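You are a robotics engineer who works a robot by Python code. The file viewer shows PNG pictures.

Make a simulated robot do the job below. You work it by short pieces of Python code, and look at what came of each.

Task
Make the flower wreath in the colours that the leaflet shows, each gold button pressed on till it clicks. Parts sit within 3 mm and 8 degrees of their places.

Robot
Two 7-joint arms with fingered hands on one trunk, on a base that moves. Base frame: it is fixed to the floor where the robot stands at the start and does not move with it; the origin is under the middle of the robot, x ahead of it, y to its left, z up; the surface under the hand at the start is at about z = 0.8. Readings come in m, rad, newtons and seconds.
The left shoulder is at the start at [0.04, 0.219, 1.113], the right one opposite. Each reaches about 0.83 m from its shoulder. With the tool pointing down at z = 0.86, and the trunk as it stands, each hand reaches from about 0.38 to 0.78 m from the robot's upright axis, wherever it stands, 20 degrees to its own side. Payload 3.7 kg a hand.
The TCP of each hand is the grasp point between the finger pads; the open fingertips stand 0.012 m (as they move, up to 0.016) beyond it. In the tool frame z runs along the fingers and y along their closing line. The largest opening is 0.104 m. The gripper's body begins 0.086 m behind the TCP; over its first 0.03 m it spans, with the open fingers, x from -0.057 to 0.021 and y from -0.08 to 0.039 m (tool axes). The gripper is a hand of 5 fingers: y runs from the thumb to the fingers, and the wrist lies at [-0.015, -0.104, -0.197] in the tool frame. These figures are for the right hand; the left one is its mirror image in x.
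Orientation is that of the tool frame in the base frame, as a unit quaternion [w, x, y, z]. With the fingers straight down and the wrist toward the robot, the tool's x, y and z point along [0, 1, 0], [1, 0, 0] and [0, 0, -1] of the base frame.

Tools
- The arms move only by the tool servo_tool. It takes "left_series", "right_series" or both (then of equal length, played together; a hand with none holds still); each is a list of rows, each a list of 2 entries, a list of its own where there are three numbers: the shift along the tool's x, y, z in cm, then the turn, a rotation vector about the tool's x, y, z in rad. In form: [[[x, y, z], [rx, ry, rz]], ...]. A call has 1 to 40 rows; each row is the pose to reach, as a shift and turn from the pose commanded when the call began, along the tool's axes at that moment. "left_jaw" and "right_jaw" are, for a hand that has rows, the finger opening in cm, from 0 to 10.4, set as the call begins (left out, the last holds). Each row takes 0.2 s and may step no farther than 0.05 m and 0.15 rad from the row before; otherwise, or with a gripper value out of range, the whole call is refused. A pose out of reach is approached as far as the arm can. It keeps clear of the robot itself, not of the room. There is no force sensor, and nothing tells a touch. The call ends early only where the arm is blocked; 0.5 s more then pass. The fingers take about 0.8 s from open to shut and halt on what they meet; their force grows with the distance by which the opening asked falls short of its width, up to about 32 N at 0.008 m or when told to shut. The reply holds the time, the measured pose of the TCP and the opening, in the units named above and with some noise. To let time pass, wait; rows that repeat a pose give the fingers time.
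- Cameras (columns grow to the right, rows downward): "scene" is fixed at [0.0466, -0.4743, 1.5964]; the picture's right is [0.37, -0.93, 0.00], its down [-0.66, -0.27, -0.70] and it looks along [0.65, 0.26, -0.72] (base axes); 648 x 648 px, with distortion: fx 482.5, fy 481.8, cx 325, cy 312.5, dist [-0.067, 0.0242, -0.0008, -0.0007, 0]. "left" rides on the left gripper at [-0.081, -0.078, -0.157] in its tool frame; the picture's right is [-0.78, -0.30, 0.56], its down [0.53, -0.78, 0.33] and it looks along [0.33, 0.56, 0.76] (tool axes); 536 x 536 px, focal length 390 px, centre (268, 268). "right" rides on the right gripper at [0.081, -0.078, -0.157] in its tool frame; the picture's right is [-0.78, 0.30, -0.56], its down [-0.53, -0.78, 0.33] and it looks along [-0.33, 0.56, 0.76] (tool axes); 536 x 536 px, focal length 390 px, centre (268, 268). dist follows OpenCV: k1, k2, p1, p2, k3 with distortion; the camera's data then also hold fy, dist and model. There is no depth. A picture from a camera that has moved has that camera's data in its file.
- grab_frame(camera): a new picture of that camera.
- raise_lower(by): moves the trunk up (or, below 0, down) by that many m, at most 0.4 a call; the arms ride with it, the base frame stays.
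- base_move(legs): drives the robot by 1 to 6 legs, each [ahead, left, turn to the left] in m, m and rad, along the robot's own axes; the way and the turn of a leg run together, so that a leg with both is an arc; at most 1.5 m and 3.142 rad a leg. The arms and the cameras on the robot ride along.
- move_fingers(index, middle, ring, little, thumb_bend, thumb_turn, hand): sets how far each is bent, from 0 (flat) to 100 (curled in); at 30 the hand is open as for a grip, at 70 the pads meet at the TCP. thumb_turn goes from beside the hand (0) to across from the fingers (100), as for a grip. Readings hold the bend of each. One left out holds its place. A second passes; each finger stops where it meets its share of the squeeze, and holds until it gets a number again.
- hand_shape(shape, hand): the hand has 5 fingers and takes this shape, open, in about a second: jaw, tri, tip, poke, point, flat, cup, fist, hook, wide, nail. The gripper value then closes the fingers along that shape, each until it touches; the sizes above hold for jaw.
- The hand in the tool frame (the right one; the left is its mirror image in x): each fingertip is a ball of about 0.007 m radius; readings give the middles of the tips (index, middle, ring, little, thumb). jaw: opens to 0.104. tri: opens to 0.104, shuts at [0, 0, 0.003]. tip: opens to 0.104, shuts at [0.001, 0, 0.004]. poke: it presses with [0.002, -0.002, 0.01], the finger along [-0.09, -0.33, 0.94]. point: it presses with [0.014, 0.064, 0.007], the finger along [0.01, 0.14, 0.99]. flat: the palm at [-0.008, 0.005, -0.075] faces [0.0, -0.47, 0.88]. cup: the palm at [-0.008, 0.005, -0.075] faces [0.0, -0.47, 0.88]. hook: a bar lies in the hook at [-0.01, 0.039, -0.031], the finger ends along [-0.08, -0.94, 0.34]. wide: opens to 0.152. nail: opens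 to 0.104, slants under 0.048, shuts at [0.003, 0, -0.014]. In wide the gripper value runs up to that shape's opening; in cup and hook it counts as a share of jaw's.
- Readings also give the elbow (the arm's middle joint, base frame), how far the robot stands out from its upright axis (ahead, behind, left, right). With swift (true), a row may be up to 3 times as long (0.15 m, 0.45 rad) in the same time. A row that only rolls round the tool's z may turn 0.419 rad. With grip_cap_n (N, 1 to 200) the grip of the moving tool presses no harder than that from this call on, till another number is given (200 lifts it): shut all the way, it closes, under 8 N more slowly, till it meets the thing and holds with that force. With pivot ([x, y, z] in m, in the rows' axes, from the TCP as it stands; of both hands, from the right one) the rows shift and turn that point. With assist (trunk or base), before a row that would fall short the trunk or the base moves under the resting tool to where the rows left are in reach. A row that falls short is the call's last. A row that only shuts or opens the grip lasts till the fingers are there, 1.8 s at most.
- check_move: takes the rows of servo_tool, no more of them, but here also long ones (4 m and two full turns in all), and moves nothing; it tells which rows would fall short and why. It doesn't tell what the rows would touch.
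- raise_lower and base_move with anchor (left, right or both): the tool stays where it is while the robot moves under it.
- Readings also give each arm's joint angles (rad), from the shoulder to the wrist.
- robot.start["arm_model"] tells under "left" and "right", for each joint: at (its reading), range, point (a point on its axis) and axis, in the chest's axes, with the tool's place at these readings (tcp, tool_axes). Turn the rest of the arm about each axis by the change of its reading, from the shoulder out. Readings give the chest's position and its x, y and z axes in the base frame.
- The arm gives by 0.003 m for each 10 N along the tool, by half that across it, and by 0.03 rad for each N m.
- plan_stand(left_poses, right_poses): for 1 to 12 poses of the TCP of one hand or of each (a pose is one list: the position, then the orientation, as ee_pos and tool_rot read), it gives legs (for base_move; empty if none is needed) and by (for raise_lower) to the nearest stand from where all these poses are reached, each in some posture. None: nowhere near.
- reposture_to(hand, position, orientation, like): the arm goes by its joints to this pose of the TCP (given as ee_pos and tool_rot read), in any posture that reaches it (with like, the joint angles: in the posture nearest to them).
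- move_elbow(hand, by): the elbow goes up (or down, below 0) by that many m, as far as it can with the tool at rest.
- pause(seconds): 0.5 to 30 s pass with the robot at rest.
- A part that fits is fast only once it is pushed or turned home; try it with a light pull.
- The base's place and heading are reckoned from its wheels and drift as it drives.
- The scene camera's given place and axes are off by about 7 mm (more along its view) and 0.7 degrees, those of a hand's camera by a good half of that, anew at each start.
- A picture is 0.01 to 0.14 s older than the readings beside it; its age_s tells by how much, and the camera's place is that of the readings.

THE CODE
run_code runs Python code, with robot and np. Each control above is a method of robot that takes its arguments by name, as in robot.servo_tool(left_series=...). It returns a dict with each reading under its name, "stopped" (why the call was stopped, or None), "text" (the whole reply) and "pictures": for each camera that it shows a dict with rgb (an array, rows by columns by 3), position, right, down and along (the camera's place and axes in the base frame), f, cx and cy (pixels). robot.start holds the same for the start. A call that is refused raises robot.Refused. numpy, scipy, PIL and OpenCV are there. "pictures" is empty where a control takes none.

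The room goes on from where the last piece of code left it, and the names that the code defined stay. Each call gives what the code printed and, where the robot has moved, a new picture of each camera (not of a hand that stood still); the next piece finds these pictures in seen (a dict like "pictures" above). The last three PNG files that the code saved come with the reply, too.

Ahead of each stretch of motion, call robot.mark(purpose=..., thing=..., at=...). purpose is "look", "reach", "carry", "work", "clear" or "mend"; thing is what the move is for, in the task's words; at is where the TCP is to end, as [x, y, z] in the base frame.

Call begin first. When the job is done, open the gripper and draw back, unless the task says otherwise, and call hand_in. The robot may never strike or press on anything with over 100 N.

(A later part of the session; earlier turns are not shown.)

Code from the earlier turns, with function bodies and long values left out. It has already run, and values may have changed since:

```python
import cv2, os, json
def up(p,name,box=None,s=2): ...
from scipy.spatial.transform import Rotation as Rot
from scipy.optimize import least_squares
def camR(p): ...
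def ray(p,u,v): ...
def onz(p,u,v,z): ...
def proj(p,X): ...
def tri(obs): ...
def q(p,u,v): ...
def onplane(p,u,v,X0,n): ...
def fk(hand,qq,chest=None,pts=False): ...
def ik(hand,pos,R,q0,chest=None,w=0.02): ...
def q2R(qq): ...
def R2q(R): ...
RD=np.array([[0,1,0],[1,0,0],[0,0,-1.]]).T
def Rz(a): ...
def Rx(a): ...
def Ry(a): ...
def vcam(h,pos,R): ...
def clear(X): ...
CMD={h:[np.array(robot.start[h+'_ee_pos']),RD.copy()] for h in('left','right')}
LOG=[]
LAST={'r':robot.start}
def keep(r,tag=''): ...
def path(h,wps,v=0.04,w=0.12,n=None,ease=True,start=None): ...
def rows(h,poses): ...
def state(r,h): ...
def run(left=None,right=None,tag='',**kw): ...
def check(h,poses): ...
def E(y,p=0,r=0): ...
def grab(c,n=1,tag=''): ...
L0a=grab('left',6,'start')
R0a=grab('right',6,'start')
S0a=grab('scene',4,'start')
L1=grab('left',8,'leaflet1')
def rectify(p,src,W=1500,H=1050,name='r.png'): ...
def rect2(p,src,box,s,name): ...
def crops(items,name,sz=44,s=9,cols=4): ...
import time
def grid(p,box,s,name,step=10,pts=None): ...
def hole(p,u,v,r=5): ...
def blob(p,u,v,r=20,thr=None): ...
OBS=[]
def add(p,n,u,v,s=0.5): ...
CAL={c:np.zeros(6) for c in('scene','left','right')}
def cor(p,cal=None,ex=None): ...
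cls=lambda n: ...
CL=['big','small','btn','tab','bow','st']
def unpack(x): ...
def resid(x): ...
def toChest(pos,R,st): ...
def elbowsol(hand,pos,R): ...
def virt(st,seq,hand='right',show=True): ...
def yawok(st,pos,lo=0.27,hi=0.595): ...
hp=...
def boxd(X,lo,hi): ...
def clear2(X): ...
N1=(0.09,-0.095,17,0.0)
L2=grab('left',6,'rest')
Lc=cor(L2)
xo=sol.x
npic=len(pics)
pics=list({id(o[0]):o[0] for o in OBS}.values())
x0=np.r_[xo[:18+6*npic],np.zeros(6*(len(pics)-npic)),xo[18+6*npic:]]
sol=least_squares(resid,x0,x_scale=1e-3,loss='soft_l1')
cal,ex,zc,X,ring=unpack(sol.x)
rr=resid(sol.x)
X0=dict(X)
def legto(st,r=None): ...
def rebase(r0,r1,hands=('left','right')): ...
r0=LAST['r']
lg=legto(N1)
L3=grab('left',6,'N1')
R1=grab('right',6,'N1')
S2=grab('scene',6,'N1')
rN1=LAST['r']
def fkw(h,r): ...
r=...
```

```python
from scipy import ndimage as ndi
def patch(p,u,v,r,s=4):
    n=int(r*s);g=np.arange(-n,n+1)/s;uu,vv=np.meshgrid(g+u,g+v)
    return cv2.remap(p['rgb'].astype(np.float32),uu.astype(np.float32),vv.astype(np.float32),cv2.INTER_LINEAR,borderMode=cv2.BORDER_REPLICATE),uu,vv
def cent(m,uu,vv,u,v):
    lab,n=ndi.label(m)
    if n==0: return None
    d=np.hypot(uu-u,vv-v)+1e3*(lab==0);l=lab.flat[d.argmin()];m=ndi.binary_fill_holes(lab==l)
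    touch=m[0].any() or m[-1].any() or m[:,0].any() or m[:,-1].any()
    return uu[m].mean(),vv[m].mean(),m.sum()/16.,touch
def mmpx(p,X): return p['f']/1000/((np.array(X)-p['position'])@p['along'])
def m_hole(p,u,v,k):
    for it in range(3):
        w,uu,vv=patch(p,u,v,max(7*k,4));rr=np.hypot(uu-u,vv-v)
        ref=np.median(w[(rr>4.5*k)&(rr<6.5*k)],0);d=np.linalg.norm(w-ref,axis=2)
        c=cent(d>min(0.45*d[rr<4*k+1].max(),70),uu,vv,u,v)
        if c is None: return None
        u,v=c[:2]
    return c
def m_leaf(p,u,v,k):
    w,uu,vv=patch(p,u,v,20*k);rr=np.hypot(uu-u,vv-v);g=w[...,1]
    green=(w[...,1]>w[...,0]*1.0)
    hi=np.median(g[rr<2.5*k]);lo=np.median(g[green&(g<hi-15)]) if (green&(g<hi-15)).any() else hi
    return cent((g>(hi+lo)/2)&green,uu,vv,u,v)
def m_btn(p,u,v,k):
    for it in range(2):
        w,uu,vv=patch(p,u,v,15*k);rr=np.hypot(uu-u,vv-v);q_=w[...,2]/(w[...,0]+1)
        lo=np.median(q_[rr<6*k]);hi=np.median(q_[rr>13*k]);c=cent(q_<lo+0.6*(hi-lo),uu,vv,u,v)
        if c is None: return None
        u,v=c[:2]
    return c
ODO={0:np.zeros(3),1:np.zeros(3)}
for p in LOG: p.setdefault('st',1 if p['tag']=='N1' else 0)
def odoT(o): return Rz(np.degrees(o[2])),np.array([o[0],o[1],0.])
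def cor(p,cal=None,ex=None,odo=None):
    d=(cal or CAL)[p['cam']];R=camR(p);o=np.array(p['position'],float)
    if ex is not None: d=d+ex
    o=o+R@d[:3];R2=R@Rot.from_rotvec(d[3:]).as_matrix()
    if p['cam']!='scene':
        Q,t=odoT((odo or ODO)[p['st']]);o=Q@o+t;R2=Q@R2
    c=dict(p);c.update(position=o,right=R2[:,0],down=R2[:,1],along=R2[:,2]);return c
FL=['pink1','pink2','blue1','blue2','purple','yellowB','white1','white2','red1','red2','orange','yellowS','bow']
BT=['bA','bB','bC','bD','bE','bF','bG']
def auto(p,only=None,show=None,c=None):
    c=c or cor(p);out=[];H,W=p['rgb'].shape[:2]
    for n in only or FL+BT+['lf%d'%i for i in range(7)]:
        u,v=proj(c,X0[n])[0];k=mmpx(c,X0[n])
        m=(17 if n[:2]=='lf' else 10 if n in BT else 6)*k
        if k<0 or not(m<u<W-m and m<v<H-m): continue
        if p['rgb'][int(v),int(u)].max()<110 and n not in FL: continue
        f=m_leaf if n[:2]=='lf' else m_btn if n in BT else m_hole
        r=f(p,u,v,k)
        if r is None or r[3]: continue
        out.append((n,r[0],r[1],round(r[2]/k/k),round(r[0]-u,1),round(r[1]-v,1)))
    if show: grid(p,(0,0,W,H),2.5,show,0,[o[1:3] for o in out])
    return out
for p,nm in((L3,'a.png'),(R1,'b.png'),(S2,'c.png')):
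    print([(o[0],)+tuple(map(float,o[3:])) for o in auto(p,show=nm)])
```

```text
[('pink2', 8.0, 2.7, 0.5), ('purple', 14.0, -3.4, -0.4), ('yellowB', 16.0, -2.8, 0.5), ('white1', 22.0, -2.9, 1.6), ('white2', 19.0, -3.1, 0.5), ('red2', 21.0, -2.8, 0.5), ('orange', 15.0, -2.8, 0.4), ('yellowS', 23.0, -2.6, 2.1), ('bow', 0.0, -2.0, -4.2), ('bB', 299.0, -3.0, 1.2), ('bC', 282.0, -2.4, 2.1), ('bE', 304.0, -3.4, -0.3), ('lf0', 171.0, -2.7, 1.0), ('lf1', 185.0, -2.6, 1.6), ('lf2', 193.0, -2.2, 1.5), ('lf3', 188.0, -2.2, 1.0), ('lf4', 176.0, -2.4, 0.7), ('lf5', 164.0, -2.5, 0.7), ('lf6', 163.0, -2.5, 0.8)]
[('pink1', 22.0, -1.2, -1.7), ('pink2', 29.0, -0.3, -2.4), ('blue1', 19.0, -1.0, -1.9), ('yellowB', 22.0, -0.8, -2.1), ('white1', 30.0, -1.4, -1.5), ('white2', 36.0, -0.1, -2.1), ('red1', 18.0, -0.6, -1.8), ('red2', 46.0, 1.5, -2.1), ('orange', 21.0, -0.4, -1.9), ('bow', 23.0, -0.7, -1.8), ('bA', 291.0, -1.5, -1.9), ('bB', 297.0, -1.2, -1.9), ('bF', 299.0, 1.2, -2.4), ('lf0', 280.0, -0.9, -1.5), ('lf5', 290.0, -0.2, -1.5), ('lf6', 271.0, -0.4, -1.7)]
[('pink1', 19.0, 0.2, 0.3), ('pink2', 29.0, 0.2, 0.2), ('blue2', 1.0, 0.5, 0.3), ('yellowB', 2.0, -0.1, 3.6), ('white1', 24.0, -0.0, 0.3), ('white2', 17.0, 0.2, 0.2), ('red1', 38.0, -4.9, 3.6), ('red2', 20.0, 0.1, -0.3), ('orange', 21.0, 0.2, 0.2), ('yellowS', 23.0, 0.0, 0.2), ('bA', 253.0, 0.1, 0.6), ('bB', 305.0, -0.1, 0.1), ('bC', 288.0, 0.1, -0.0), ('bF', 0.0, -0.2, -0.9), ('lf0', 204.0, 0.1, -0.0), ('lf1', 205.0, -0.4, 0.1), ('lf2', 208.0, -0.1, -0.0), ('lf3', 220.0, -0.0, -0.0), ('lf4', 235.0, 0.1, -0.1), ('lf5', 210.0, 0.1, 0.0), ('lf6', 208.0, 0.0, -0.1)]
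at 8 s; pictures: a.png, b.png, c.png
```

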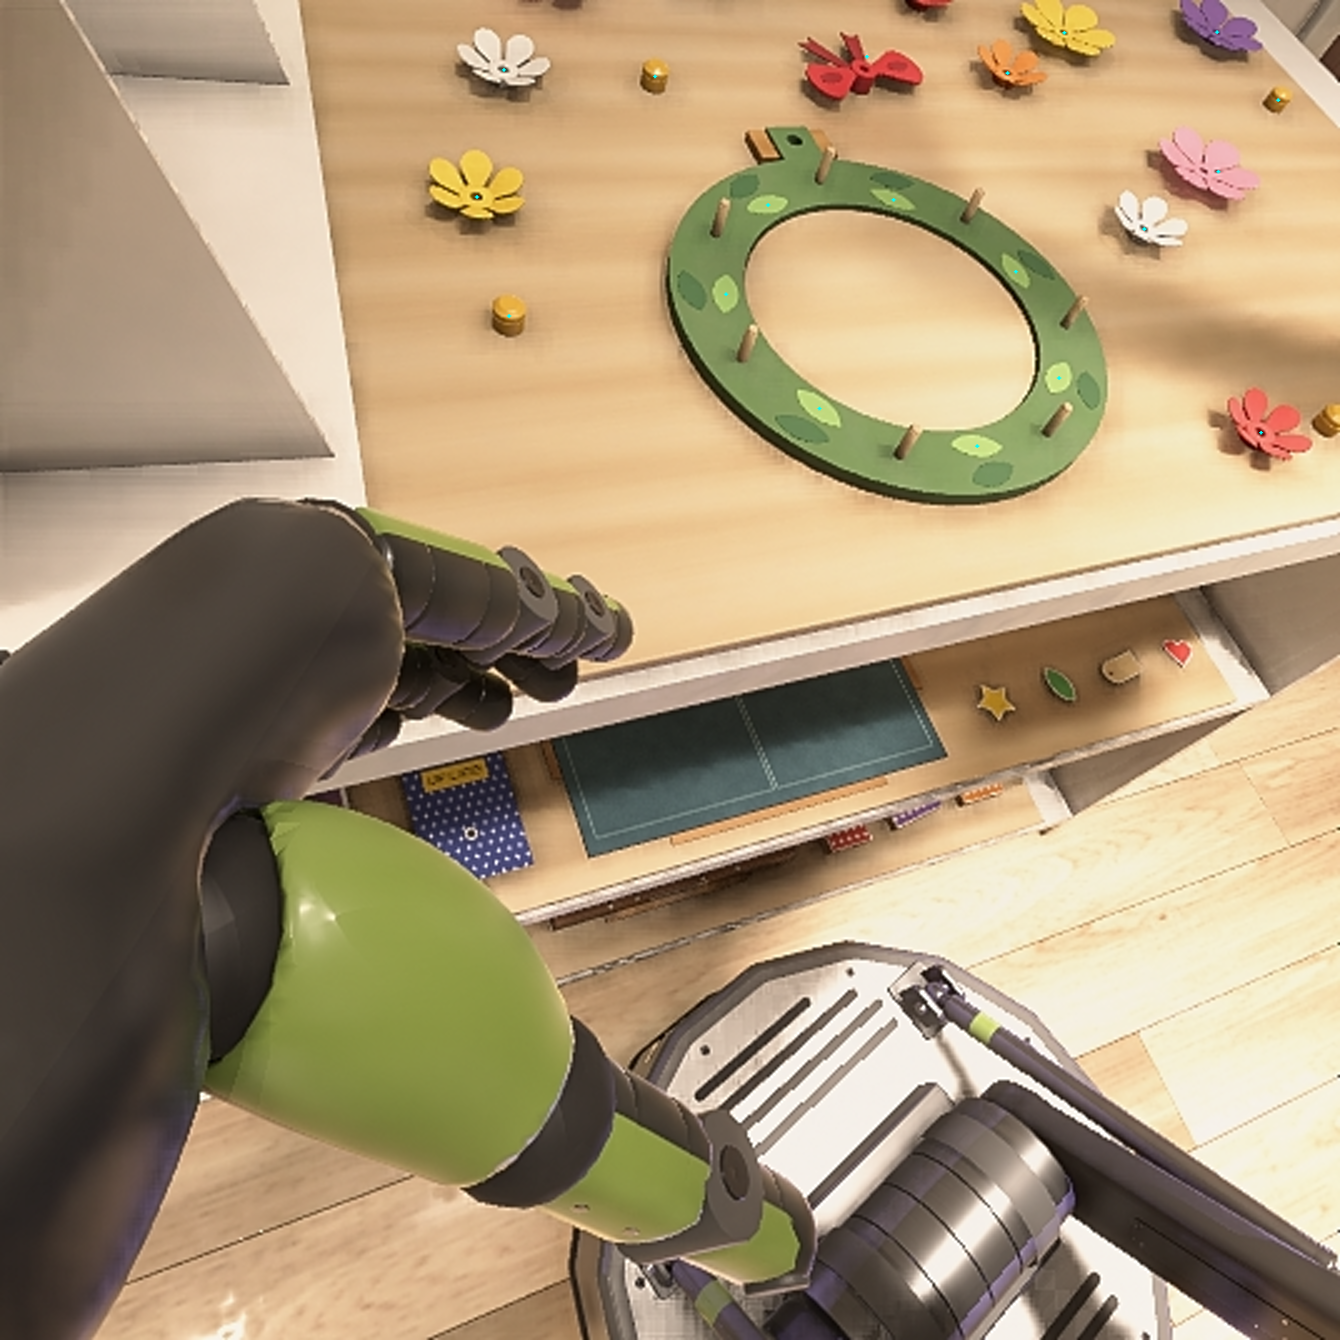

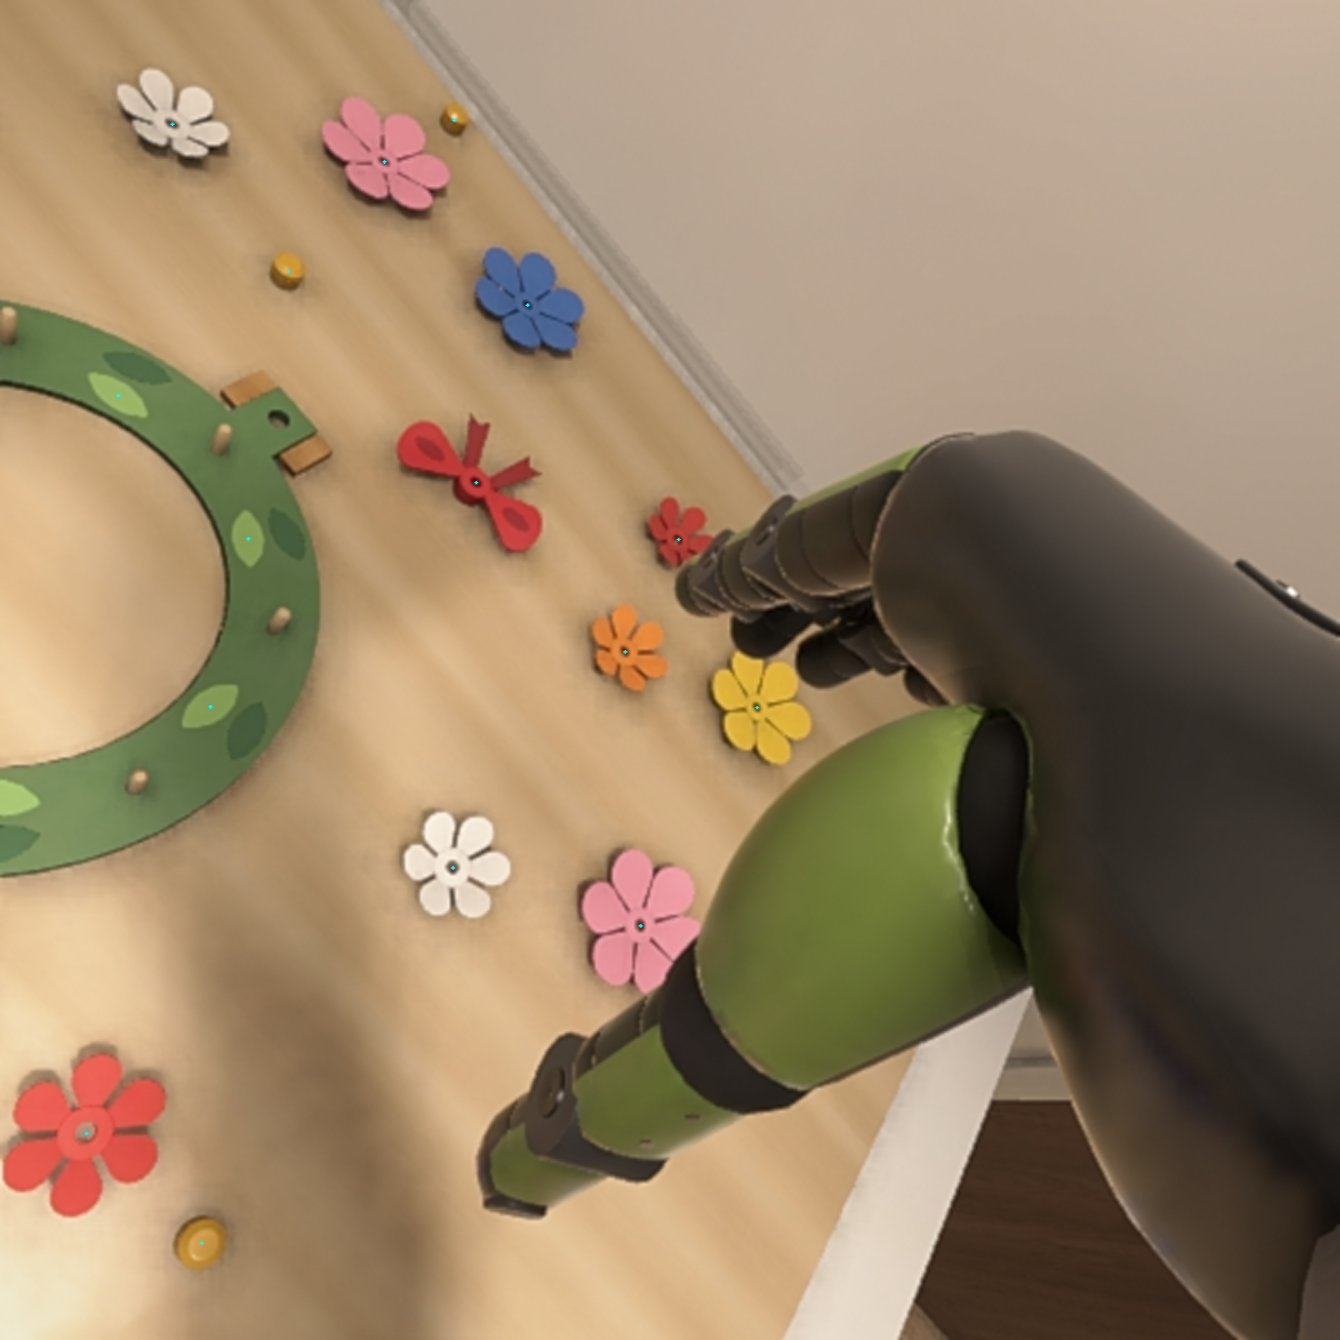

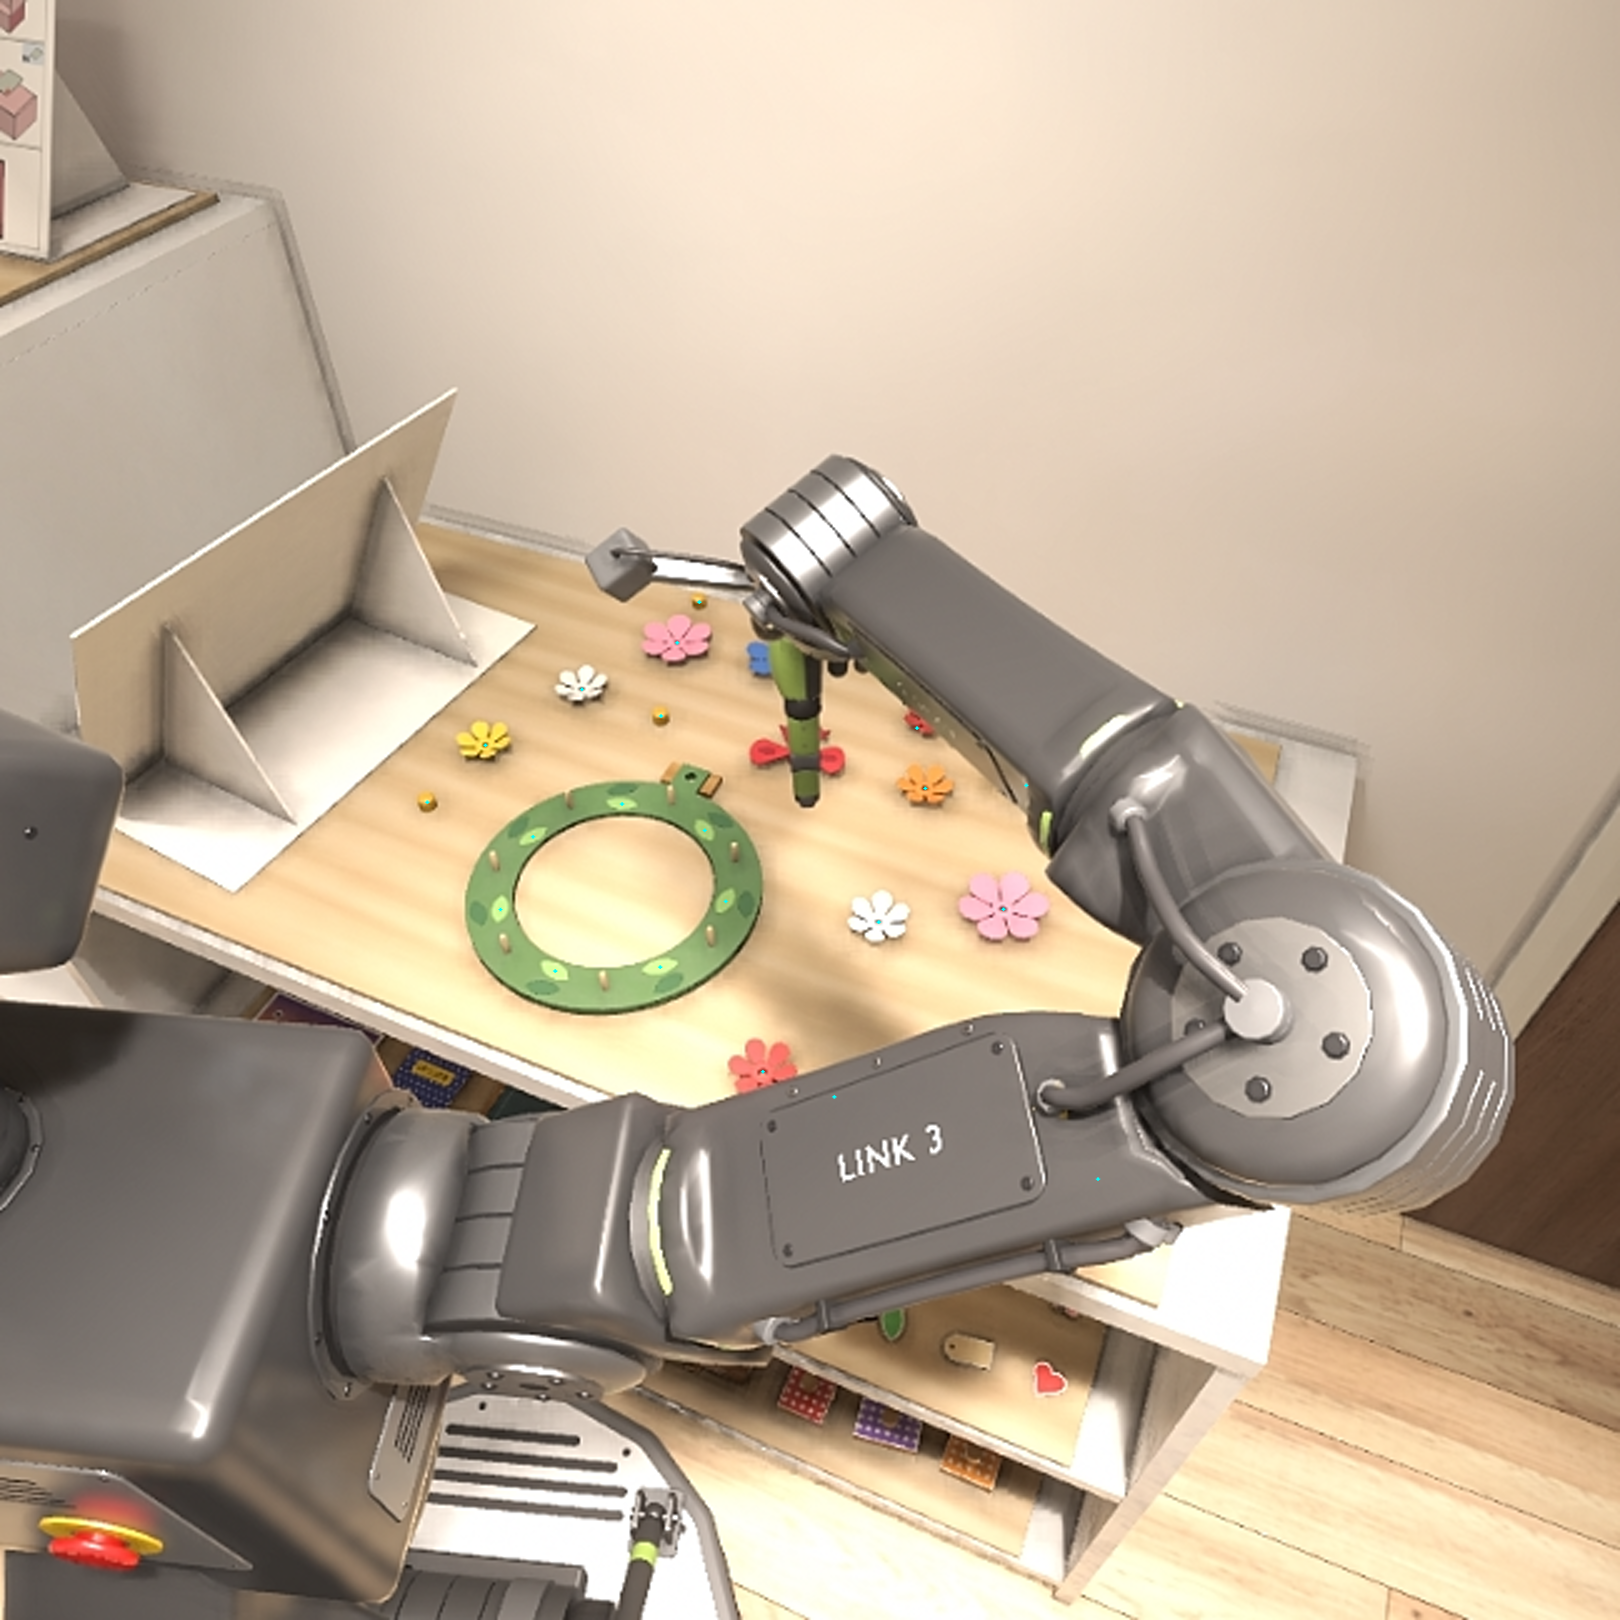

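```python
def fproj(c_o,c_R,p,Xw):
    Xc=(Xw-c_o)@c_R;x=Xc[:,0]/Xc[:,2];y=Xc[:,1]/Xc[:,2]
    if 'dist' in p:
        k1,k2,p1,p2,k3=p['dist'];r2=x*x+y*y;f=1+k1*r2+k2*r2*r2
        x,y=x*f+2*p1*x*y+p2*(r2+2*x*x),y*f+p1*(r2+2*y*y)+2*p2*x*y
    return np.c_[p['f']*x+p['cx'],p.get('fy',p['f'])*y+p['cy']]
def proj(p,X): return fproj(np.array(p['position'],float),np.array([p['right'],p['down'],p['along']]).T,p,np.atleast_2d(np.array(X,float)))
def setobs(p,lst,s=0.25,skip=()):
    o=p.setdefault('obs',{})
    for t in lst:
        n=t[0]
        if n in skip: continue
        if n in FL and not(9<t[3]<60): continue
        if n in BT and not(230<t[3]<340): continue
        if n[:2]=='lf' and not(130<t[3]<380): continue
        o[n]=(t[1],t[2],s*(1.6 if n in BT else 1))
for p,n,u,v,s in OBS: p.setdefault('obs',{})[n]=(u,v,s*1.3)
def near(l,t=1.5):
    m=np.median([x[4:6] for x in l],0);return [x for x in l if np.hypot(x[4]-m[0],x[5]-m[1])<t]
for p in(L0a,L1,L2,R0a,S0a,L3,R1,S2): setobs(p,near(auto(p),2.2),skip=('pink2',) if p is R0a else ())
for p in (L0a,L1,L2,R0a,S0a,L3,R1,S2): p['R0']=camR(p)
BAP=[L0a,L1,L2,R0a,S0a,L3,R1,S2]
ZC=dict(zc);RING=np.array(ring)
def ringpts_(RING,ztab):
    cx,cy,yaw,rp,zp,rl,al=RING;X={}
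    for k_ in range(7):
        a=yaw+k_*2*np.pi/7;X['pt%d'%k_]=np.array([cx+rp*np.cos(a),cy+rp*np.sin(a),zp]);a+=al
        X['lf%d'%k_]=np.array([cx+rl*np.cos(a),cy+rl*np.sin(a),ztab])
    return X
def BA(pics,sp=0.0007,sr=0.0015,verbose=True,extra=None):
    global RING
    nm=sorted({n for p in pics for n in p['obs'] if n[:2] not in('lf','pt')});sts=sorted({p['st'] for p in pics}-{0})
    hp_=[p for p in pics if p['cam']!='scene']
    x0=np.r_[CAL['scene'],CAL['left'],CAL['right'],np.ravel([ODO[s] for s in sts]),np.ravel([p.get('ex',np.zeros(6)) for p in hp_]),[ZC[c] for c in CL],RING,np.ravel([X0[n][:2] for n in nm])]
    def un(x):
        cal={c:x[6*i:6*i+6] for i,c in enumerate(('scene','left','right'))};i=18
        odo={0:np.zeros(3)};odo.update({s:x[i+3*j:i+3*j+3] for j,s in enumerate(sts)});i+=3*len(sts)
        ex={id(p):x[i+6*j:i+6*j+6] for j,p in enumerate(hp_)};i+=6*len(hp_)
        zc=dict(zip(CL,x[i:i+6]));i+=6;rg=x[i:i+7];i+=7
        X={n:np.array([x[i+2*j],x[i+2*j+1],zc[cls(n)]]) for j,n in enumerate(nm)};X.update(ringpts_(rg,zc['tab']))
        return cal,odo,ex,zc,rg,X
    def f(x,det=False):
        cal,odo,ex,zc,rg,X=un(x);r=[]
        for p in pics:
            d=cal[p['cam']]+ex.get(id(p),0);R=p['R0'];o=p['position']+R@d[:3];R=R@cv2.Rodrigues(d[3:])[0]
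            if p['cam']!='scene' and p['st']:
                a=odo[p['st']];Q=cv2.Rodrigues(np.array([0,0,a[2]]))[0];o=Q@o+[a[0],a[1],0];R=Q@R
            ob=np.array(list(p['obs'].values()));e=fproj(o,R,p,np.array([X[n] for n in p['obs']]))-ob[:,:2]
            if det: print(p['cam'],p['tag'],'rms',e.std().round(2),'ex',(ex.get(id(p),np.zeros(1))*1000).round(1),[(n,a.round(1).tolist()) for n,a,s in zip(p['obs'],e,ob[:,2]) if np.abs(a).max()>2.5*s])
            r.append((e/ob[:,2:]).ravel())
        r.append(cal['scene']/[.005,.005,.008,.009,.009,.009])
        for c in('left','right'): r.append(cal[c]/[.003,.003,.004,.005,.005,.005])
        for p in hp_: r.append(ex[id(p)]/([sp]*3+[sr]*3))
        for s in sts: r.append(odo[s]/.03)
        r.append([(zc['big']-zc['st']-.004)/.002,(zc['small']-zc['big'])/.001,(zc['btn']-zc['st']-.006)/.002,(zc['tab']-zc['st']-.005)/.002])
        if extra: r.append(extra(cal,zc))
        return np.concatenate(r)
    s=least_squares(f,x0,x_scale=1e-3,loss='soft_l1',f_scale=2,max_nfev=25)
    cal,odo,ex,zc,RING,X=un(s.x);CAL.update(cal);ODO.update(odo);ZC.update(zc);X0.update(X)
    for p in hp_: p['ex']=ex[id(p)]
    sd=np.sqrt(np.diag(np.linalg.inv(s.jac.T@s.jac)));c2=un(sd)
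    if verbose:
        f(s.x,True)
        for c in cal: print(c,(cal[c]*1000).round(1),'+-',(c2[0][c]*1000).round(1))
        print('odo',odo,'\nz',{k:round(float(v),4) for k,v in zc.items()},'+-',c2[3]['tab'],'\nring',RING)
t=time.time();BA(BAP);print(time.time()-t)
```

```text
left start rms 0.17 ex [-0.1  0.2  1.  -0.7 -1.  -0.5] []
left leaflet1 rms 0.06 ex [-0.  -0.2 -0.1  0.7 -0.   0.1] []
left rest rms 0.23 ex [-0.1  0.3 -0.1 -0.   0.3  0. ] []
right start rms 0.22 ex [ 0.4  0.4  0.2 -0.4  0.1  0.2] [('lf4', [0.8, 0.1])]
scene start rms 0.32 ex [0.] [('lf1', [1.5, -0.6])]
left N1 rms 0.08 ex [ 0.5 -0.4 -0.5 -0.1  0.4  0.5] []
right N1 rms 0.09 ex [-0.2 -0.2 -0.   0.1 -0.1 -0.3] []
scene N1 rms 0.1 ex [0.] []
scene [-4.2  0.3 -4.4  9.7  5.6  6.8] +- [2.6 1.9 3.1 1.5 1.8 1.6]
left [ 6.3 -3.7  7.8 -0.8 -3.4  0.2] +- [1.2 1.5 1.6 1.2 1.3 1.9]
right [ 2.6  3.4  4.8 -3.4 -0.2 -1.2] +- [1.7 1.6 1.9 1.9 2.  1.9]
odo {0: array([0., 0., 0.]), 1: array([ 0.    ,  0.001 , -0.0055])} 
z {'big': 0.8176, 'small': 0.8174, 'btn': 0.8172, 'tab': 0.8207, 'bow': 0.8231, 'st': 0.8138} +- 0.001514291816344375 
ring [ 0.5886 -0.0765 -0.027   0.1046  0.8397  0.0957  0.4491]
1.6808662414550781
at 8 s; pictures: none, as the robot has not moved
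```

```python
def topview(p,cx,cy,z,half=0.045,res=0.0002):
    g=np.arange(-half,half,res);yy,xx=np.meshgrid(cy-g,cx-g)
    uv=proj(p,np.c_[xx.ravel(),yy.ravel(),np.full(xx.size,z)]).astype(np.float32)
    return cv2.remap(p['rgb'],uv[:,0].reshape(xx.shape),uv[:,1].reshape(xx.shape),cv2.INTER_CUBIC)
def C(p): return cor(p,ex=p.get('ex'))
BIG=FL[:6];SMALL=FL[6:12]
def petalyaw(p,n):
    c=C(p);Rr=0.0295 if n in BIG else 0.022;a=np.radians(np.arange(360))
    def samp(r,z):
        uv=proj(c,np.c_[X0[n][0]+r*np.cos(a),X0[n][1]+r*np.sin(a),np.full(360,z)]).astype(np.float32)
        return cv2.remap(p['rgb'].astype(np.float32),uv[None,:,0],uv[None,:,1],cv2.INTER_LINEAR)[0]
    ref=np.median(samp(Rr*0.6,X0[n][2]+.004),0);d=-np.minimum(np.linalg.norm(samp(Rr,X0[n][2]+.008)-ref,axis=1),60)
    h=(d*np.exp(6j*a)).mean();return round(float(np.degrees(np.angle(h))/6),1),round(float(abs(h)))
YAW={}
for n in FL[:12]:
    l=[(petalyaw(p,n),p['cam']) for p in(S0a,S2,R0a,R1,L0a) if n in p['obs']];print(n,X0[n],l)
    YAW[n]=max(l,key=lambda a:a[0][1])[0][0]
print(YAW)
```

```text
pink1 [0.906  0.02   0.8176] [((18.5, 8), 'scene'), ((18.6, 8), 'scene'), ((19.4, 8), 'right'), ((19.6, 9), 'left')]
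pink2 [ 0.6856 -0.3874  0.8176] [((-5.5, 10), 'scene'), ((-4.2, 7), 'scene'), ((-5.4, 3), 'right'), ((-5.1, 6), 'right')]
blue1 [ 0.9198 -0.0921  0.8176] [((29.7, 8), 'scene'), ((25.1, 4), 'right'), ((-29.8, 9), 'right'), ((29.4, 9), 'left')]
blue2 [ 0.477  -0.5127  0.8176] [((17.7, 12), 'scene')]
purple [ 0.8461 -0.5281  0.8176] [((-29.7, 10), 'scene')]
yellowB [ 0.8442 -0.3669  0.8176] [((-2.1, 11), 'scene'), ((-1.7, 10), 'right'), ((-0.7, 8), 'right')]
white1 [0.8052 0.0757 0.8174] [((14.2, 10), 'scene'), ((14.0, 10), 'scene'), ((13.6, 7), 'right'), ((13.5, 12), 'left')]
white2 [ 0.6358 -0.2951  0.8174] [((9.8, 13), 'scene'), ((9.6, 15), 'scene'), ((9.9, 12), 'right'), ((9.2, 11), 'right')]
red1 [ 0.887  -0.2598  0.8174] [((5.2, 9), 'scene'), ((7.2, 10), 'right'), ((9.9, 7), 'right')]
red2 [ 0.4709 -0.2625  0.8174] [((-18.6, 10), 'scene'), ((-19.6, 13), 'right'), ((-20.1, 14), 'right')]
orange [ 0.7969 -0.284   0.8174] [((-13.2, 9), 'scene'), ((-13.0, 10), 'scene'), ((-13.0, 9), 'right'), ((-12.5, 9), 'right')]
yellowS [0.7    0.1218 0.8174] [((-17.5, 4), 'scene'), ((-15.7, 13), 'left')]
{'pink1': 19.6, 'pink2': -5.5, 'blue1': -29.8, 'blue2': 17.7, 'purple': -29.7, 'yellowB': -2.1, 'white1': 13.5, 'white2': 9.6, 'red1': 7.2, 'red2': -20.1, 'orange': -13.0, 'yellowS': -15.7}
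at 8 s; pictures: none, as the robot has not moved
```

```python
ST={'k':1}
def toolW(r,h='right'):
    Q,t=odoT(ODO[ST['k']]);return Q@np.array(r[h+'_ee_pos'])+t,Q@q2R(r[h+'_tool_rot'])
def fromW(p):
    Q,t=odoT(ODO[ST['k']]);return (Q.T@(np.array(p)-t)).round(4).tolist()
def state(r,h):
    p,R=toolW(r,h)
    return f"{h}: pos {p} err(mm) {((p-CMD[h][0])*1000).round(1)} rot err {np.degrees(Rot.from_matrix(R@CMD[h][1].T).as_rotvec()).round(2)} w {r[h+'_gripper_width']} q {np.round(r[h+'_joint angles'],2)} elbow {np.round(r[h+'_elbow'],2)}\n   tips {(np.array(r[h+'_fingertips'])*1000).round(1).tolist()} bend {r[h+'_bend']}"
def yawof(R): return float(Rot.from_matrix(R@RD.T).as_euler('ZYX',degrees=True)[0])
def shot(c='right',n=4,tag=''):
    p=grab(c,n,tag);p['st']=ST['k'];p['R0']=camR(p);p['obs']={};p['r']={k:v for k,v in LAST['r'].items() if k not in('pictures','text')};p['cmd']=[CMD['right'][0].copy(),CMD['right'][1].copy()];return p
def mark(purpose,thing,at): robot.mark(purpose=purpose,thing=thing,at=fromW(at))
L3['r']=R1['r']=rN1;L0a['r']=R0a['r']=robot.start
for h in('left','right'): CMD[h]=list(toolW(rN1,h))
CMD['right'][1]=E(yawof(CMD['right'][1]))
ZT=ZC['st']
tgt=np.r_[X0['blue2'][:2],ZT+0.065]
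pl=path('right',[([0.50,-0.47,0.97],E(40)),(tgt,E(47.7))])
r=check('right',pl)
if 'every row' in r['text']:
    mark('reach','big blue flower',tgt)
    r=keep(robot.hand_shape(shape='tri',hand='right'));print(state(r,'right'))
    r=run(right=pl,right_jaw=7.6,tag='hover');H1=shot(tag='blue2 hover');up(H1,'a.png',None,2.5)
```

```text
right hand would fall short: row 4, 5, 6, 7, 8, 9, 10 (row 4: joint 7 at its end (1 is at the shoulder); short by 0.007 m and 0.017 rad; another posture of the arm reaches the last pose; with assist the robot looks for a place from which the rows are in reach)
right fingertips at the last pose, as now bent (base frame): [[0.513, -0.464, 0.876], [0.527, -0.475, 0.875], [0.539, -0.486, 0.879], [0.549, -0.497, 0.898], [0.44, -0.555, 0.877]]
at 8 s; pictures: scene
```

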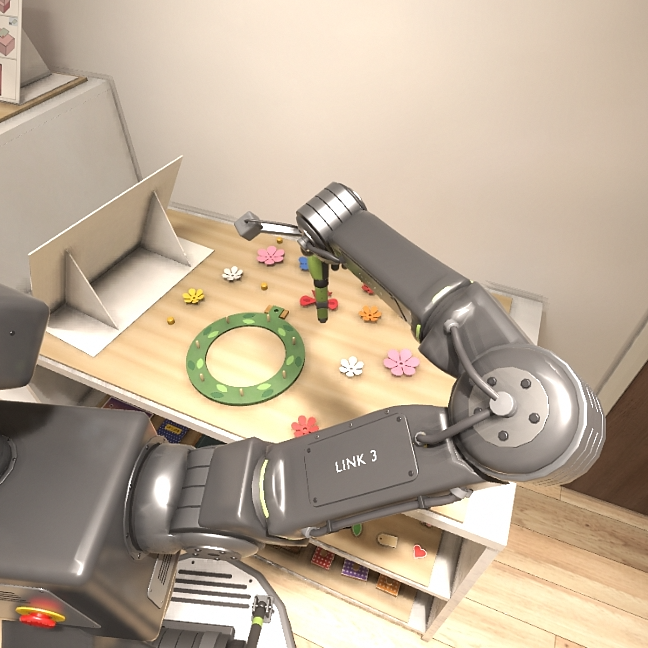

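```python
def iks(hand,pos,R,q0,psi):
    """IK in the chest frame with the elbow swivel psi (0 = straight out to the side, +90 = up), no limits"""
    def f(x):
        p,Rt,pts=fk(hand,x,pts=True);S,El,W=pts[1],pts[3],pts[5];a=(W-S)/np.linalg.norm(W-S)
        side=np.cross(a,[0,0,1.]);side/=np.linalg.norm(side);upv=np.cross(side,a)
        e=El-S;ang=np.arctan2(e@upv,e@side)
        return np.r_[(p-pos)*10,Rot.from_matrix(Rt@R.T).as_rotvec()*2,ang-np.radians(psi)]
    r=least_squares(f,q0,max_nfev=40);return r.x,np.abs(r.fun).max()
N1=(0.094,-0.10,17,0);FS=(0.095,-0.10,48,0)
qA=np.array(LAST['r']['right_joint angles'])
for st,lst in((N1,[('blue2',-12),('blue2',48),('pt4',28),('pt4',-32),('pink2',24),('pt6',28),('purple',0),('pt3',28),('yellowB',-32),('bF',45),('red2',10)]),(FS,[('bow',-80),('bow',10),('bow',100),('pt0',-90),('pt0',0),('pt0',90),('pt0',180),('pink1',-10),('pt2',28),('bD',-10)])):
    for n,y in lst:
        pc,Rc_=toChest(np.r_[X0[n][:2],0.825],E(y),st);s=''
        for psi in(0,45):
            qq,e=iks('right',pc,Rc_,np.array([0.8,1.6,-.3,1.6,-1.2,1.,-2.4]),psi);s+=f' | {qq.round(1)} {e:.2f}'
        print(n,y,s)
```

```text
blue2 -12  | [ 1.8  2.3 -2.   2.3 -2.3  0.9 -2.4] 0.00 | [ 0.6  2.1 -1.4  2.3 -2.8  0.5 -1.5] 0.00
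blue2 48  | [ 1.8  2.2 -2.   1.9 -1.3  1.  -4.1] 0.00 | [ 0.6  2.1 -1.4  1.9 -0.3  0.5 -4.8] 0.00
pt4 28  | [ 4.5  2.2 -4.8  2.4 -2.6  1.3 -1.7] 0.00 | [ 2.1  0.5 -2.6  2.4 -2.6  0.9 -1. ] 0.00
pt4 -32  | [ 1.4  0.5 -1.7  2.2 -2.2  2.  -0.6] 0.00 | [ 2.   0.2 -2.4  2.2 -1.9  1.3 -0.3] 0.00
pink2 24  | [-2.5  1.8  2.3  1.7 -1.8  0.8 -3. ] 0.00 | [-0.7  2.1  0.1  1.7 -1.4  0.2 -2.9] 0.00
pt6 28  | [ 1.3  1.  -1.5  1.9 -2.3  1.  -2.2] 0.00 | [-1.   2.5  0.5  1.9 -2.3  0.5 -1.6] 0.00
purple 0  | [-1.8  2.2  1.7  0.4 -1.4  0.8 -3.4] 0.00 | [-1.6  2.3  0.8  0.4 -0.6  0.7 -3.6] 0.00
pt3 28  | [ 4.5  2.6 -4.9  2.2 -2.5  1.4 -1.6] 0.00 | [ 2.   0.2 -2.4  2.2 -2.4  0.9 -1. ] 0.00
yellowB -32  | [-1.8  2.3  1.7  1.  -2.3  1.1 -1.9] 0.00 | [-1.4  2.5  0.7  1.  -1.7  0.8 -1.8] 0.00
bF 45  | [ 2.   2.  -2.3  2.4 -2.   0.8 -3.1] 0.00 | [-0.   2.  -0.7  2.4 -2.8  0.2 -1.9] 0.00
red2 10  | [ 3.4  1.8 -3.9  2.6 -2.7  1.3 -1.8] 0.00 | [-0.8  2.2  0.1  2.6 -2.9  1.1 -1. ] 0.00
bow -80  | [ 1.2  1.1 -1.4  1.3 -2.1  1.9 -0.8] 0.00 | [ 2.   0.9 -2.7  1.3 -1.5  1.4 -0.7] 0.00
bow 10  | [ 2.7  1.7 -2.9  1.8 -2.3  1.  -2.1] 0.00 | [-0.4  2.  -0.3  1.8 -2.2  0.5 -1.6] 0.00
bow 100  | [ 0.8  1.4 -0.9  1.  -1.   1.3 -4.6] 0.00 | [-1.   1.9  0.3  1.  -0.2  1.1 -4.9] 0.00
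pt0 -90  | [ 1.3  1.  -1.5  1.5 -1.9  2.1 -0.2] 0.00 | [-1.1  2.4  0.5  1.5 -1.3  1.5 -0.2] 0.00
pt0 0  | [ 3.8  1.8 -4.   2.1 -2.5  1.4 -1.6] 0.00 | [-0.7  2.2  0.1  2.1 -2.3  0.9 -1. ] 0.00
pt0 90  | [ 3.1  1.7 -3.2  1.7 -1.3  0.9 -3.9] 0.00 | [ 5.7  2.  -6.4  1.7 -0.3  0.5 -4.6] 0.00
pt0 180  | [ 1.3  1.1 -1.4  1.1 -1.2  1.8 -5.4] 0.00 | [-1.2  2.2  0.5  1.1 -0.5  1.5 -5.7] 0.00
pink1 -10  | [-1.8  2.4  1.7  0.8 -2.2  1.1 -1.9] 0.00 | [-1.4  2.5  0.7  0.8 -1.6  0.8 -1.8] 0.00
pt2 28  | [ 4.3  2.  -4.6  2.3 -2.5  1.4 -1.6] 0.00 | [-0.9  2.4  0.4  2.3 -2.5  1.  -0.9] 0.00
bD -10  | [ 4.1  1.8 -4.2  0.7 -1.9  0.8 -2.7] 0.00 | [-1.3  1.9  0.6  0.7 -1.2  0.6 -2.7] 0.00
at 8 s; pictures: none, as the robot has not moved
```

```python
def stand_now():
    r=LAST['r'];Q,t=odoT(ODO[ST['k']]);c=Q@np.array(r['chest position'])+t;ax=Q@np.array(r['chest axes'][0])
    th=np.degrees(np.arctan2(ax[1],ax[0]));return (c[0]-0.0023,c[1],th,c[2]-1.1118)
sn=stand_now();print(sn)
tgt=np.r_[X0['blue2'][:2],0.91]
pc,Rc_=toChest(tgt,E(47.7),sn)
qB,e=iks('right',pc,Rc_,np.array([1.6,2.1,-1.75,1.9,1.84,-1.,-.96]),5);print(qB,e)
hpr=hp*[-1,1,1]
for t in np.linspace(0,1,11):
    p,R,pts=fk('right',qA+(qB-qA)*t,pts=True);Q=Rz(sn[2]);o=np.array([sn[0],sn[1],sn[3]])
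    H=(p+hpr@R.T)@Q.T+o;print(round(t,1),(Q@p+o).round(3),'low',H[:,2].min().round(3),'maxx',H[:,0].max().round(3),'elbow',(Q@pts[3]+o).round(2))
```

```text
(np.float64(0.09158734573141923), np.float64(-0.09980023843075295), np.float64(17.034160260744176), np.float64(-9.999999999998899e-05))
[ 1.4603  2.1537 -1.5438  1.9484  2.0948 -1.0383 -0.8959] 9.159339953157541e-15
0.0 [ 0.552 -0.271  1.101] low 1.089 maxx 0.639 elbow [ 0.26 -0.54  1.31]
0.1 [ 0.539 -0.234  1.125] low 1.081 maxx 0.63 elbow [ 0.24 -0.55  1.3 ]
0.2 [ 0.552 -0.219  1.18 ] low 1.109 maxx 0.637 elbow [ 0.22 -0.56  1.29]
0.3 [ 0.586 -0.247  1.246] low 1.16 maxx 0.664 elbow [ 0.2  -0.57  1.28]
0.4 [ 0.626 -0.323  1.292] low 1.154 maxx 0.699 elbow [ 0.18 -0.58  1.26]
0.5 [ 0.655 -0.431  1.294] low 1.151 maxx 0.717 elbow [ 0.17 -0.58  1.25]
0.6 [ 0.661 -0.538  1.243] low 1.113 maxx 0.71 elbow [ 0.15 -0.59  1.23]
0.7 [ 0.638 -0.611  1.149] low 1.072 maxx 0.703 elbow [ 0.14 -0.6   1.2 ]
0.8 [ 0.593 -0.628  1.04 ] low 0.986 maxx 0.674 elbow [ 0.13 -0.6   1.18]
0.9 [ 0.536 -0.588  0.952] low 0.917 maxx 0.627 elbow [ 0.13 -0.6   1.16]
1.0 [ 0.477 -0.513  0.91 ] low 0.898 maxx 0.57 elbow [ 0.13 -0.61  1.13]
at 8 s; pictures: none, as the robot has not moved
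```

```python
def RfromW(R): return odoT(ODO[ST['k']])[0].T@R
mark('reach','big blue flower',tgt)
r=keep(robot.hand_shape(shape='tri',hand='right'));print(state(r,'right'));Ht=shot(tag='tri high')
r=keep(robot.reposture_to(hand='right',position=fromW(tgt),orientation=R2q(RfromW(E(47.7))),like=[float(a) for a in qB]))
CMD['right']=[tgt.copy(),E(47.7)];print(r['stopped'],r['time_s'],state(r,'right'))
H1=shot(n=6,tag='blue2 hover');up(H1,'a.png',None,2.5)
```

```text
right: pos [ 0.5534 -0.2714  1.1008] err(mm) [-0.  -0.4  2.3] rot err [ 0.07  0.09 -0.  ] w 0.1025 q [ 0.12  2.22  0.24  2.17 -1.26  0.98 -2.39] elbow [ 0.27 -0.54  1.31]
   tips [[8.2, 58.7, 2.7], [-9.3, 59.1, 3.8], [-24.5, -6.1, -53.0], [-36.9, -9.4, -57.2], [-0.5, -59.7, 1.5]] bend [31.0, 30.0, 94.0, 93.0, 30.0, 97.0]
None 14.9 right: pos [ 0.4766 -0.5106  0.9106] err(mm) [-0.4  2.1  0.6] rot err [ 0.11 -0.04  0.26] w 0.1025 q [ 1.42  2.16 -1.51  1.95  2.12 -1.03 -0.91] elbow [ 0.13 -0.61  1.14]
   tips [[8.2, 58.7, 2.7], [-9.3, 59.1, 3.8], [-24.6, -7.1, -54.9], [-36.0, -8.0, -61.1], [-0.5, -59.7, 1.5]] bend [31.0, 30.0, 95.0, 96.0, 30.0, 97.0]
at 15 s; pictures: scene, right, a.png
```

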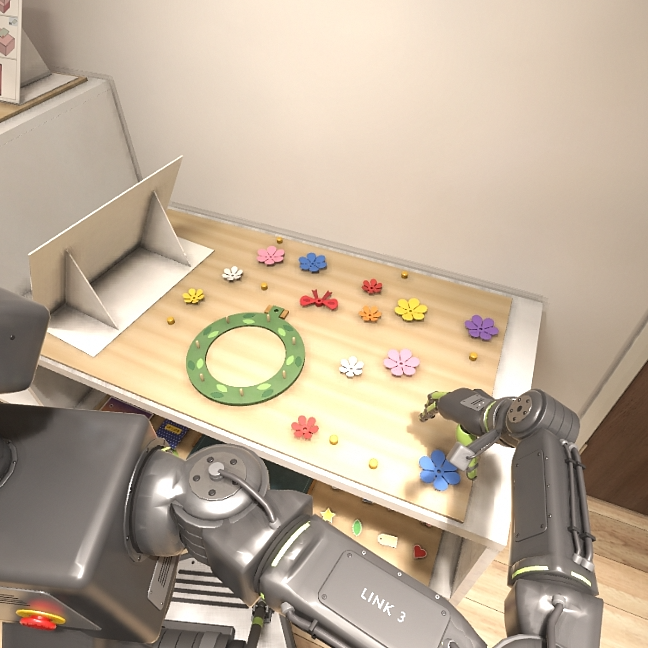

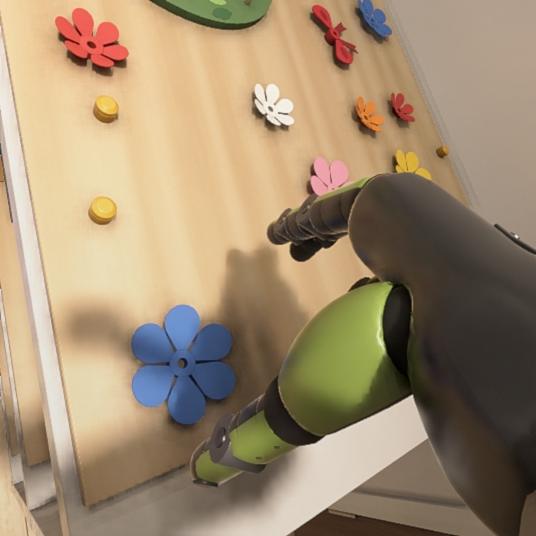

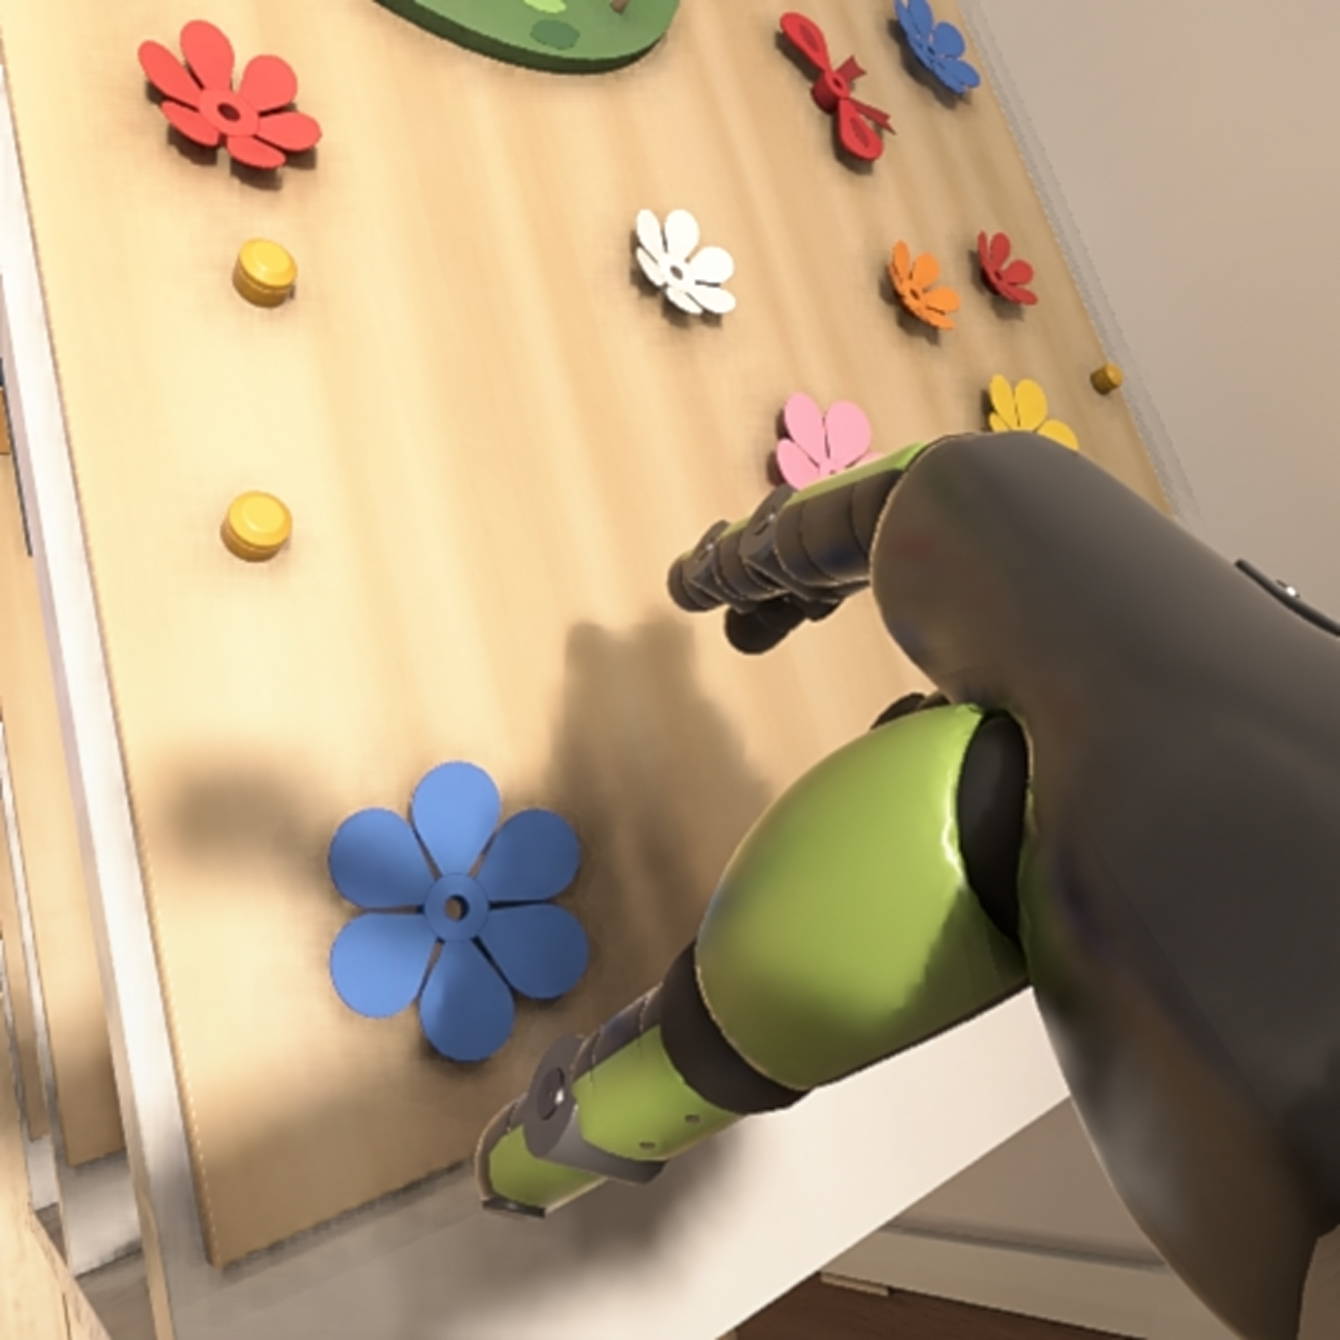

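```python
S3=shot('scene',6,'clear table')
l=auto(H1);print([(o[0],)+tuple(map(float,o[3:])) for o in l]);setobs(H1,near(l,3),skip=('pink2','yellowB'))
setobs(S3,near(auto(S3),1.0))
for p in(S0a,S2): p['obs']={n:o for n,o in p['obs'].items() if n not in S3['obs']}
BAP+=[H1,S3];BA(BAP)
crops([(H1,182,362),(H1,91,44),(H1,106,108),(H1,103,210)],'a.png',sz=64,s=12,cols=2)
```

```text
[('blue1', 13.0, 1.1, -0.4), ('blue2', 29.0, -0.2, 0.1), ('yellowB', 3.0, -2.2, -7.6), ('white2', 22.0, 0.5, 0.0), ('red1', 11.0, 0.9, -0.2), ('red2', 28.0, 0.5, 0.4), ('orange', 13.0, 0.8, -0.1), ('bow', 9.0, 0.8, -0.6), ('bD', 244.0, 0.8, -0.3), ('bF', 312.0, 0.7, 0.6), ('bG', 295.0, 0.8, 0.8)]
Traceback (most recent call last):
  File "code29", line 6, in <module>
    BAP+=[H1,S3];BA(BAP)
                 ~~^^^^^
  File "code23", line 59, in BA
    s=least_squares(f,x0,x_scale=1e-3,loss='soft_l1',f_scale=2,max_nfev=25)
  File "code23", line 49, in f
    ob=np.array(list(p['obs'].values()));e=fproj(o,R,p,np.array([X[n] for n in p['obs']]))-ob[:,:2]
                                           ~~~~~^^^^^^^^^^^^^^^^^^^^^^^^^^^^^^^^^^^^^^^^^^
  File "code23", line 3, in fproj
    Xc=(Xw-c_o)@c_R;x=Xc[:,0]/Xc[:,2];y=Xc[:,1]/Xc[:,2]
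        ~~^~~~
ValueError: operands could not be broadcast together with shapes (0,) (3,)
at 15 s; pictures: none, as the robot has not moved
```

```python
BAP=[p for p in BAP if p['obs']];BA(BAP)
crops([(H1,182,362),(H1,91,44),(H1,106,108),(H1,103,210)],'a.png',sz=64,s=12,cols=2)
```

```text
left start rms 0.18 ex [-0.1  0.1  1.1 -0.8 -0.9 -0.6] []
left leaflet1 rms 0.06 ex [-0.  -0.2 -0.1  0.8 -0.   0.1] []
left rest rms 0.22 ex [-0.1  0.3 -0.2  0.   0.2 -0. ] []
right start rms 0.22 ex [ 0.4  0.4  0.1 -0.3  0.6  0.2] [('lf4', [0.7, 0.1])]
scene start rms 0.36 ex [0.] []
left N1 rms 0.08 ex [ 0.5 -0.4 -0.5 -0.1  0.4  0.5] []
right N1 rms 0.07 ex [-0.2 -0.2  0.   0.3  0.3 -0. ] []
right blue2 hover rms 0.05 ex [-0.  -0.1 -0.  -0.3 -1.1 -0.3] []
scene clear table rms 0.11 ex [0.] []
scene [-3.9 -0.1 -4.5  9.3  5.4  6.3] +- [2.2 1.9 2.6 1.6 1.8 1.4]
left [ 6.2 -3.8  7.9 -1.  -3.2  0.2] +- [1.1 1.4 1.4 1.2 1.3 1.6]
right [ 3.4  3.3  5.1 -3.7 -2.  -1.5] +- [1.3 1.4 1.7 1.6 1.5 1.6]
odo {0: array([0., 0., 0.]), 1: array([-0.    ,  0.001 , -0.0054])} 
z {'big': 0.8175, 'small': 0.8173, 'btn': 0.8171, 'tab': 0.8206, 'bow': 0.8231, 'st': 0.8137} +- 0.0012502106207083038 
ring [ 0.5887 -0.0766 -0.0267  0.1046  0.8396  0.0957  0.4487]
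at 15 s; pictures: a.png
```

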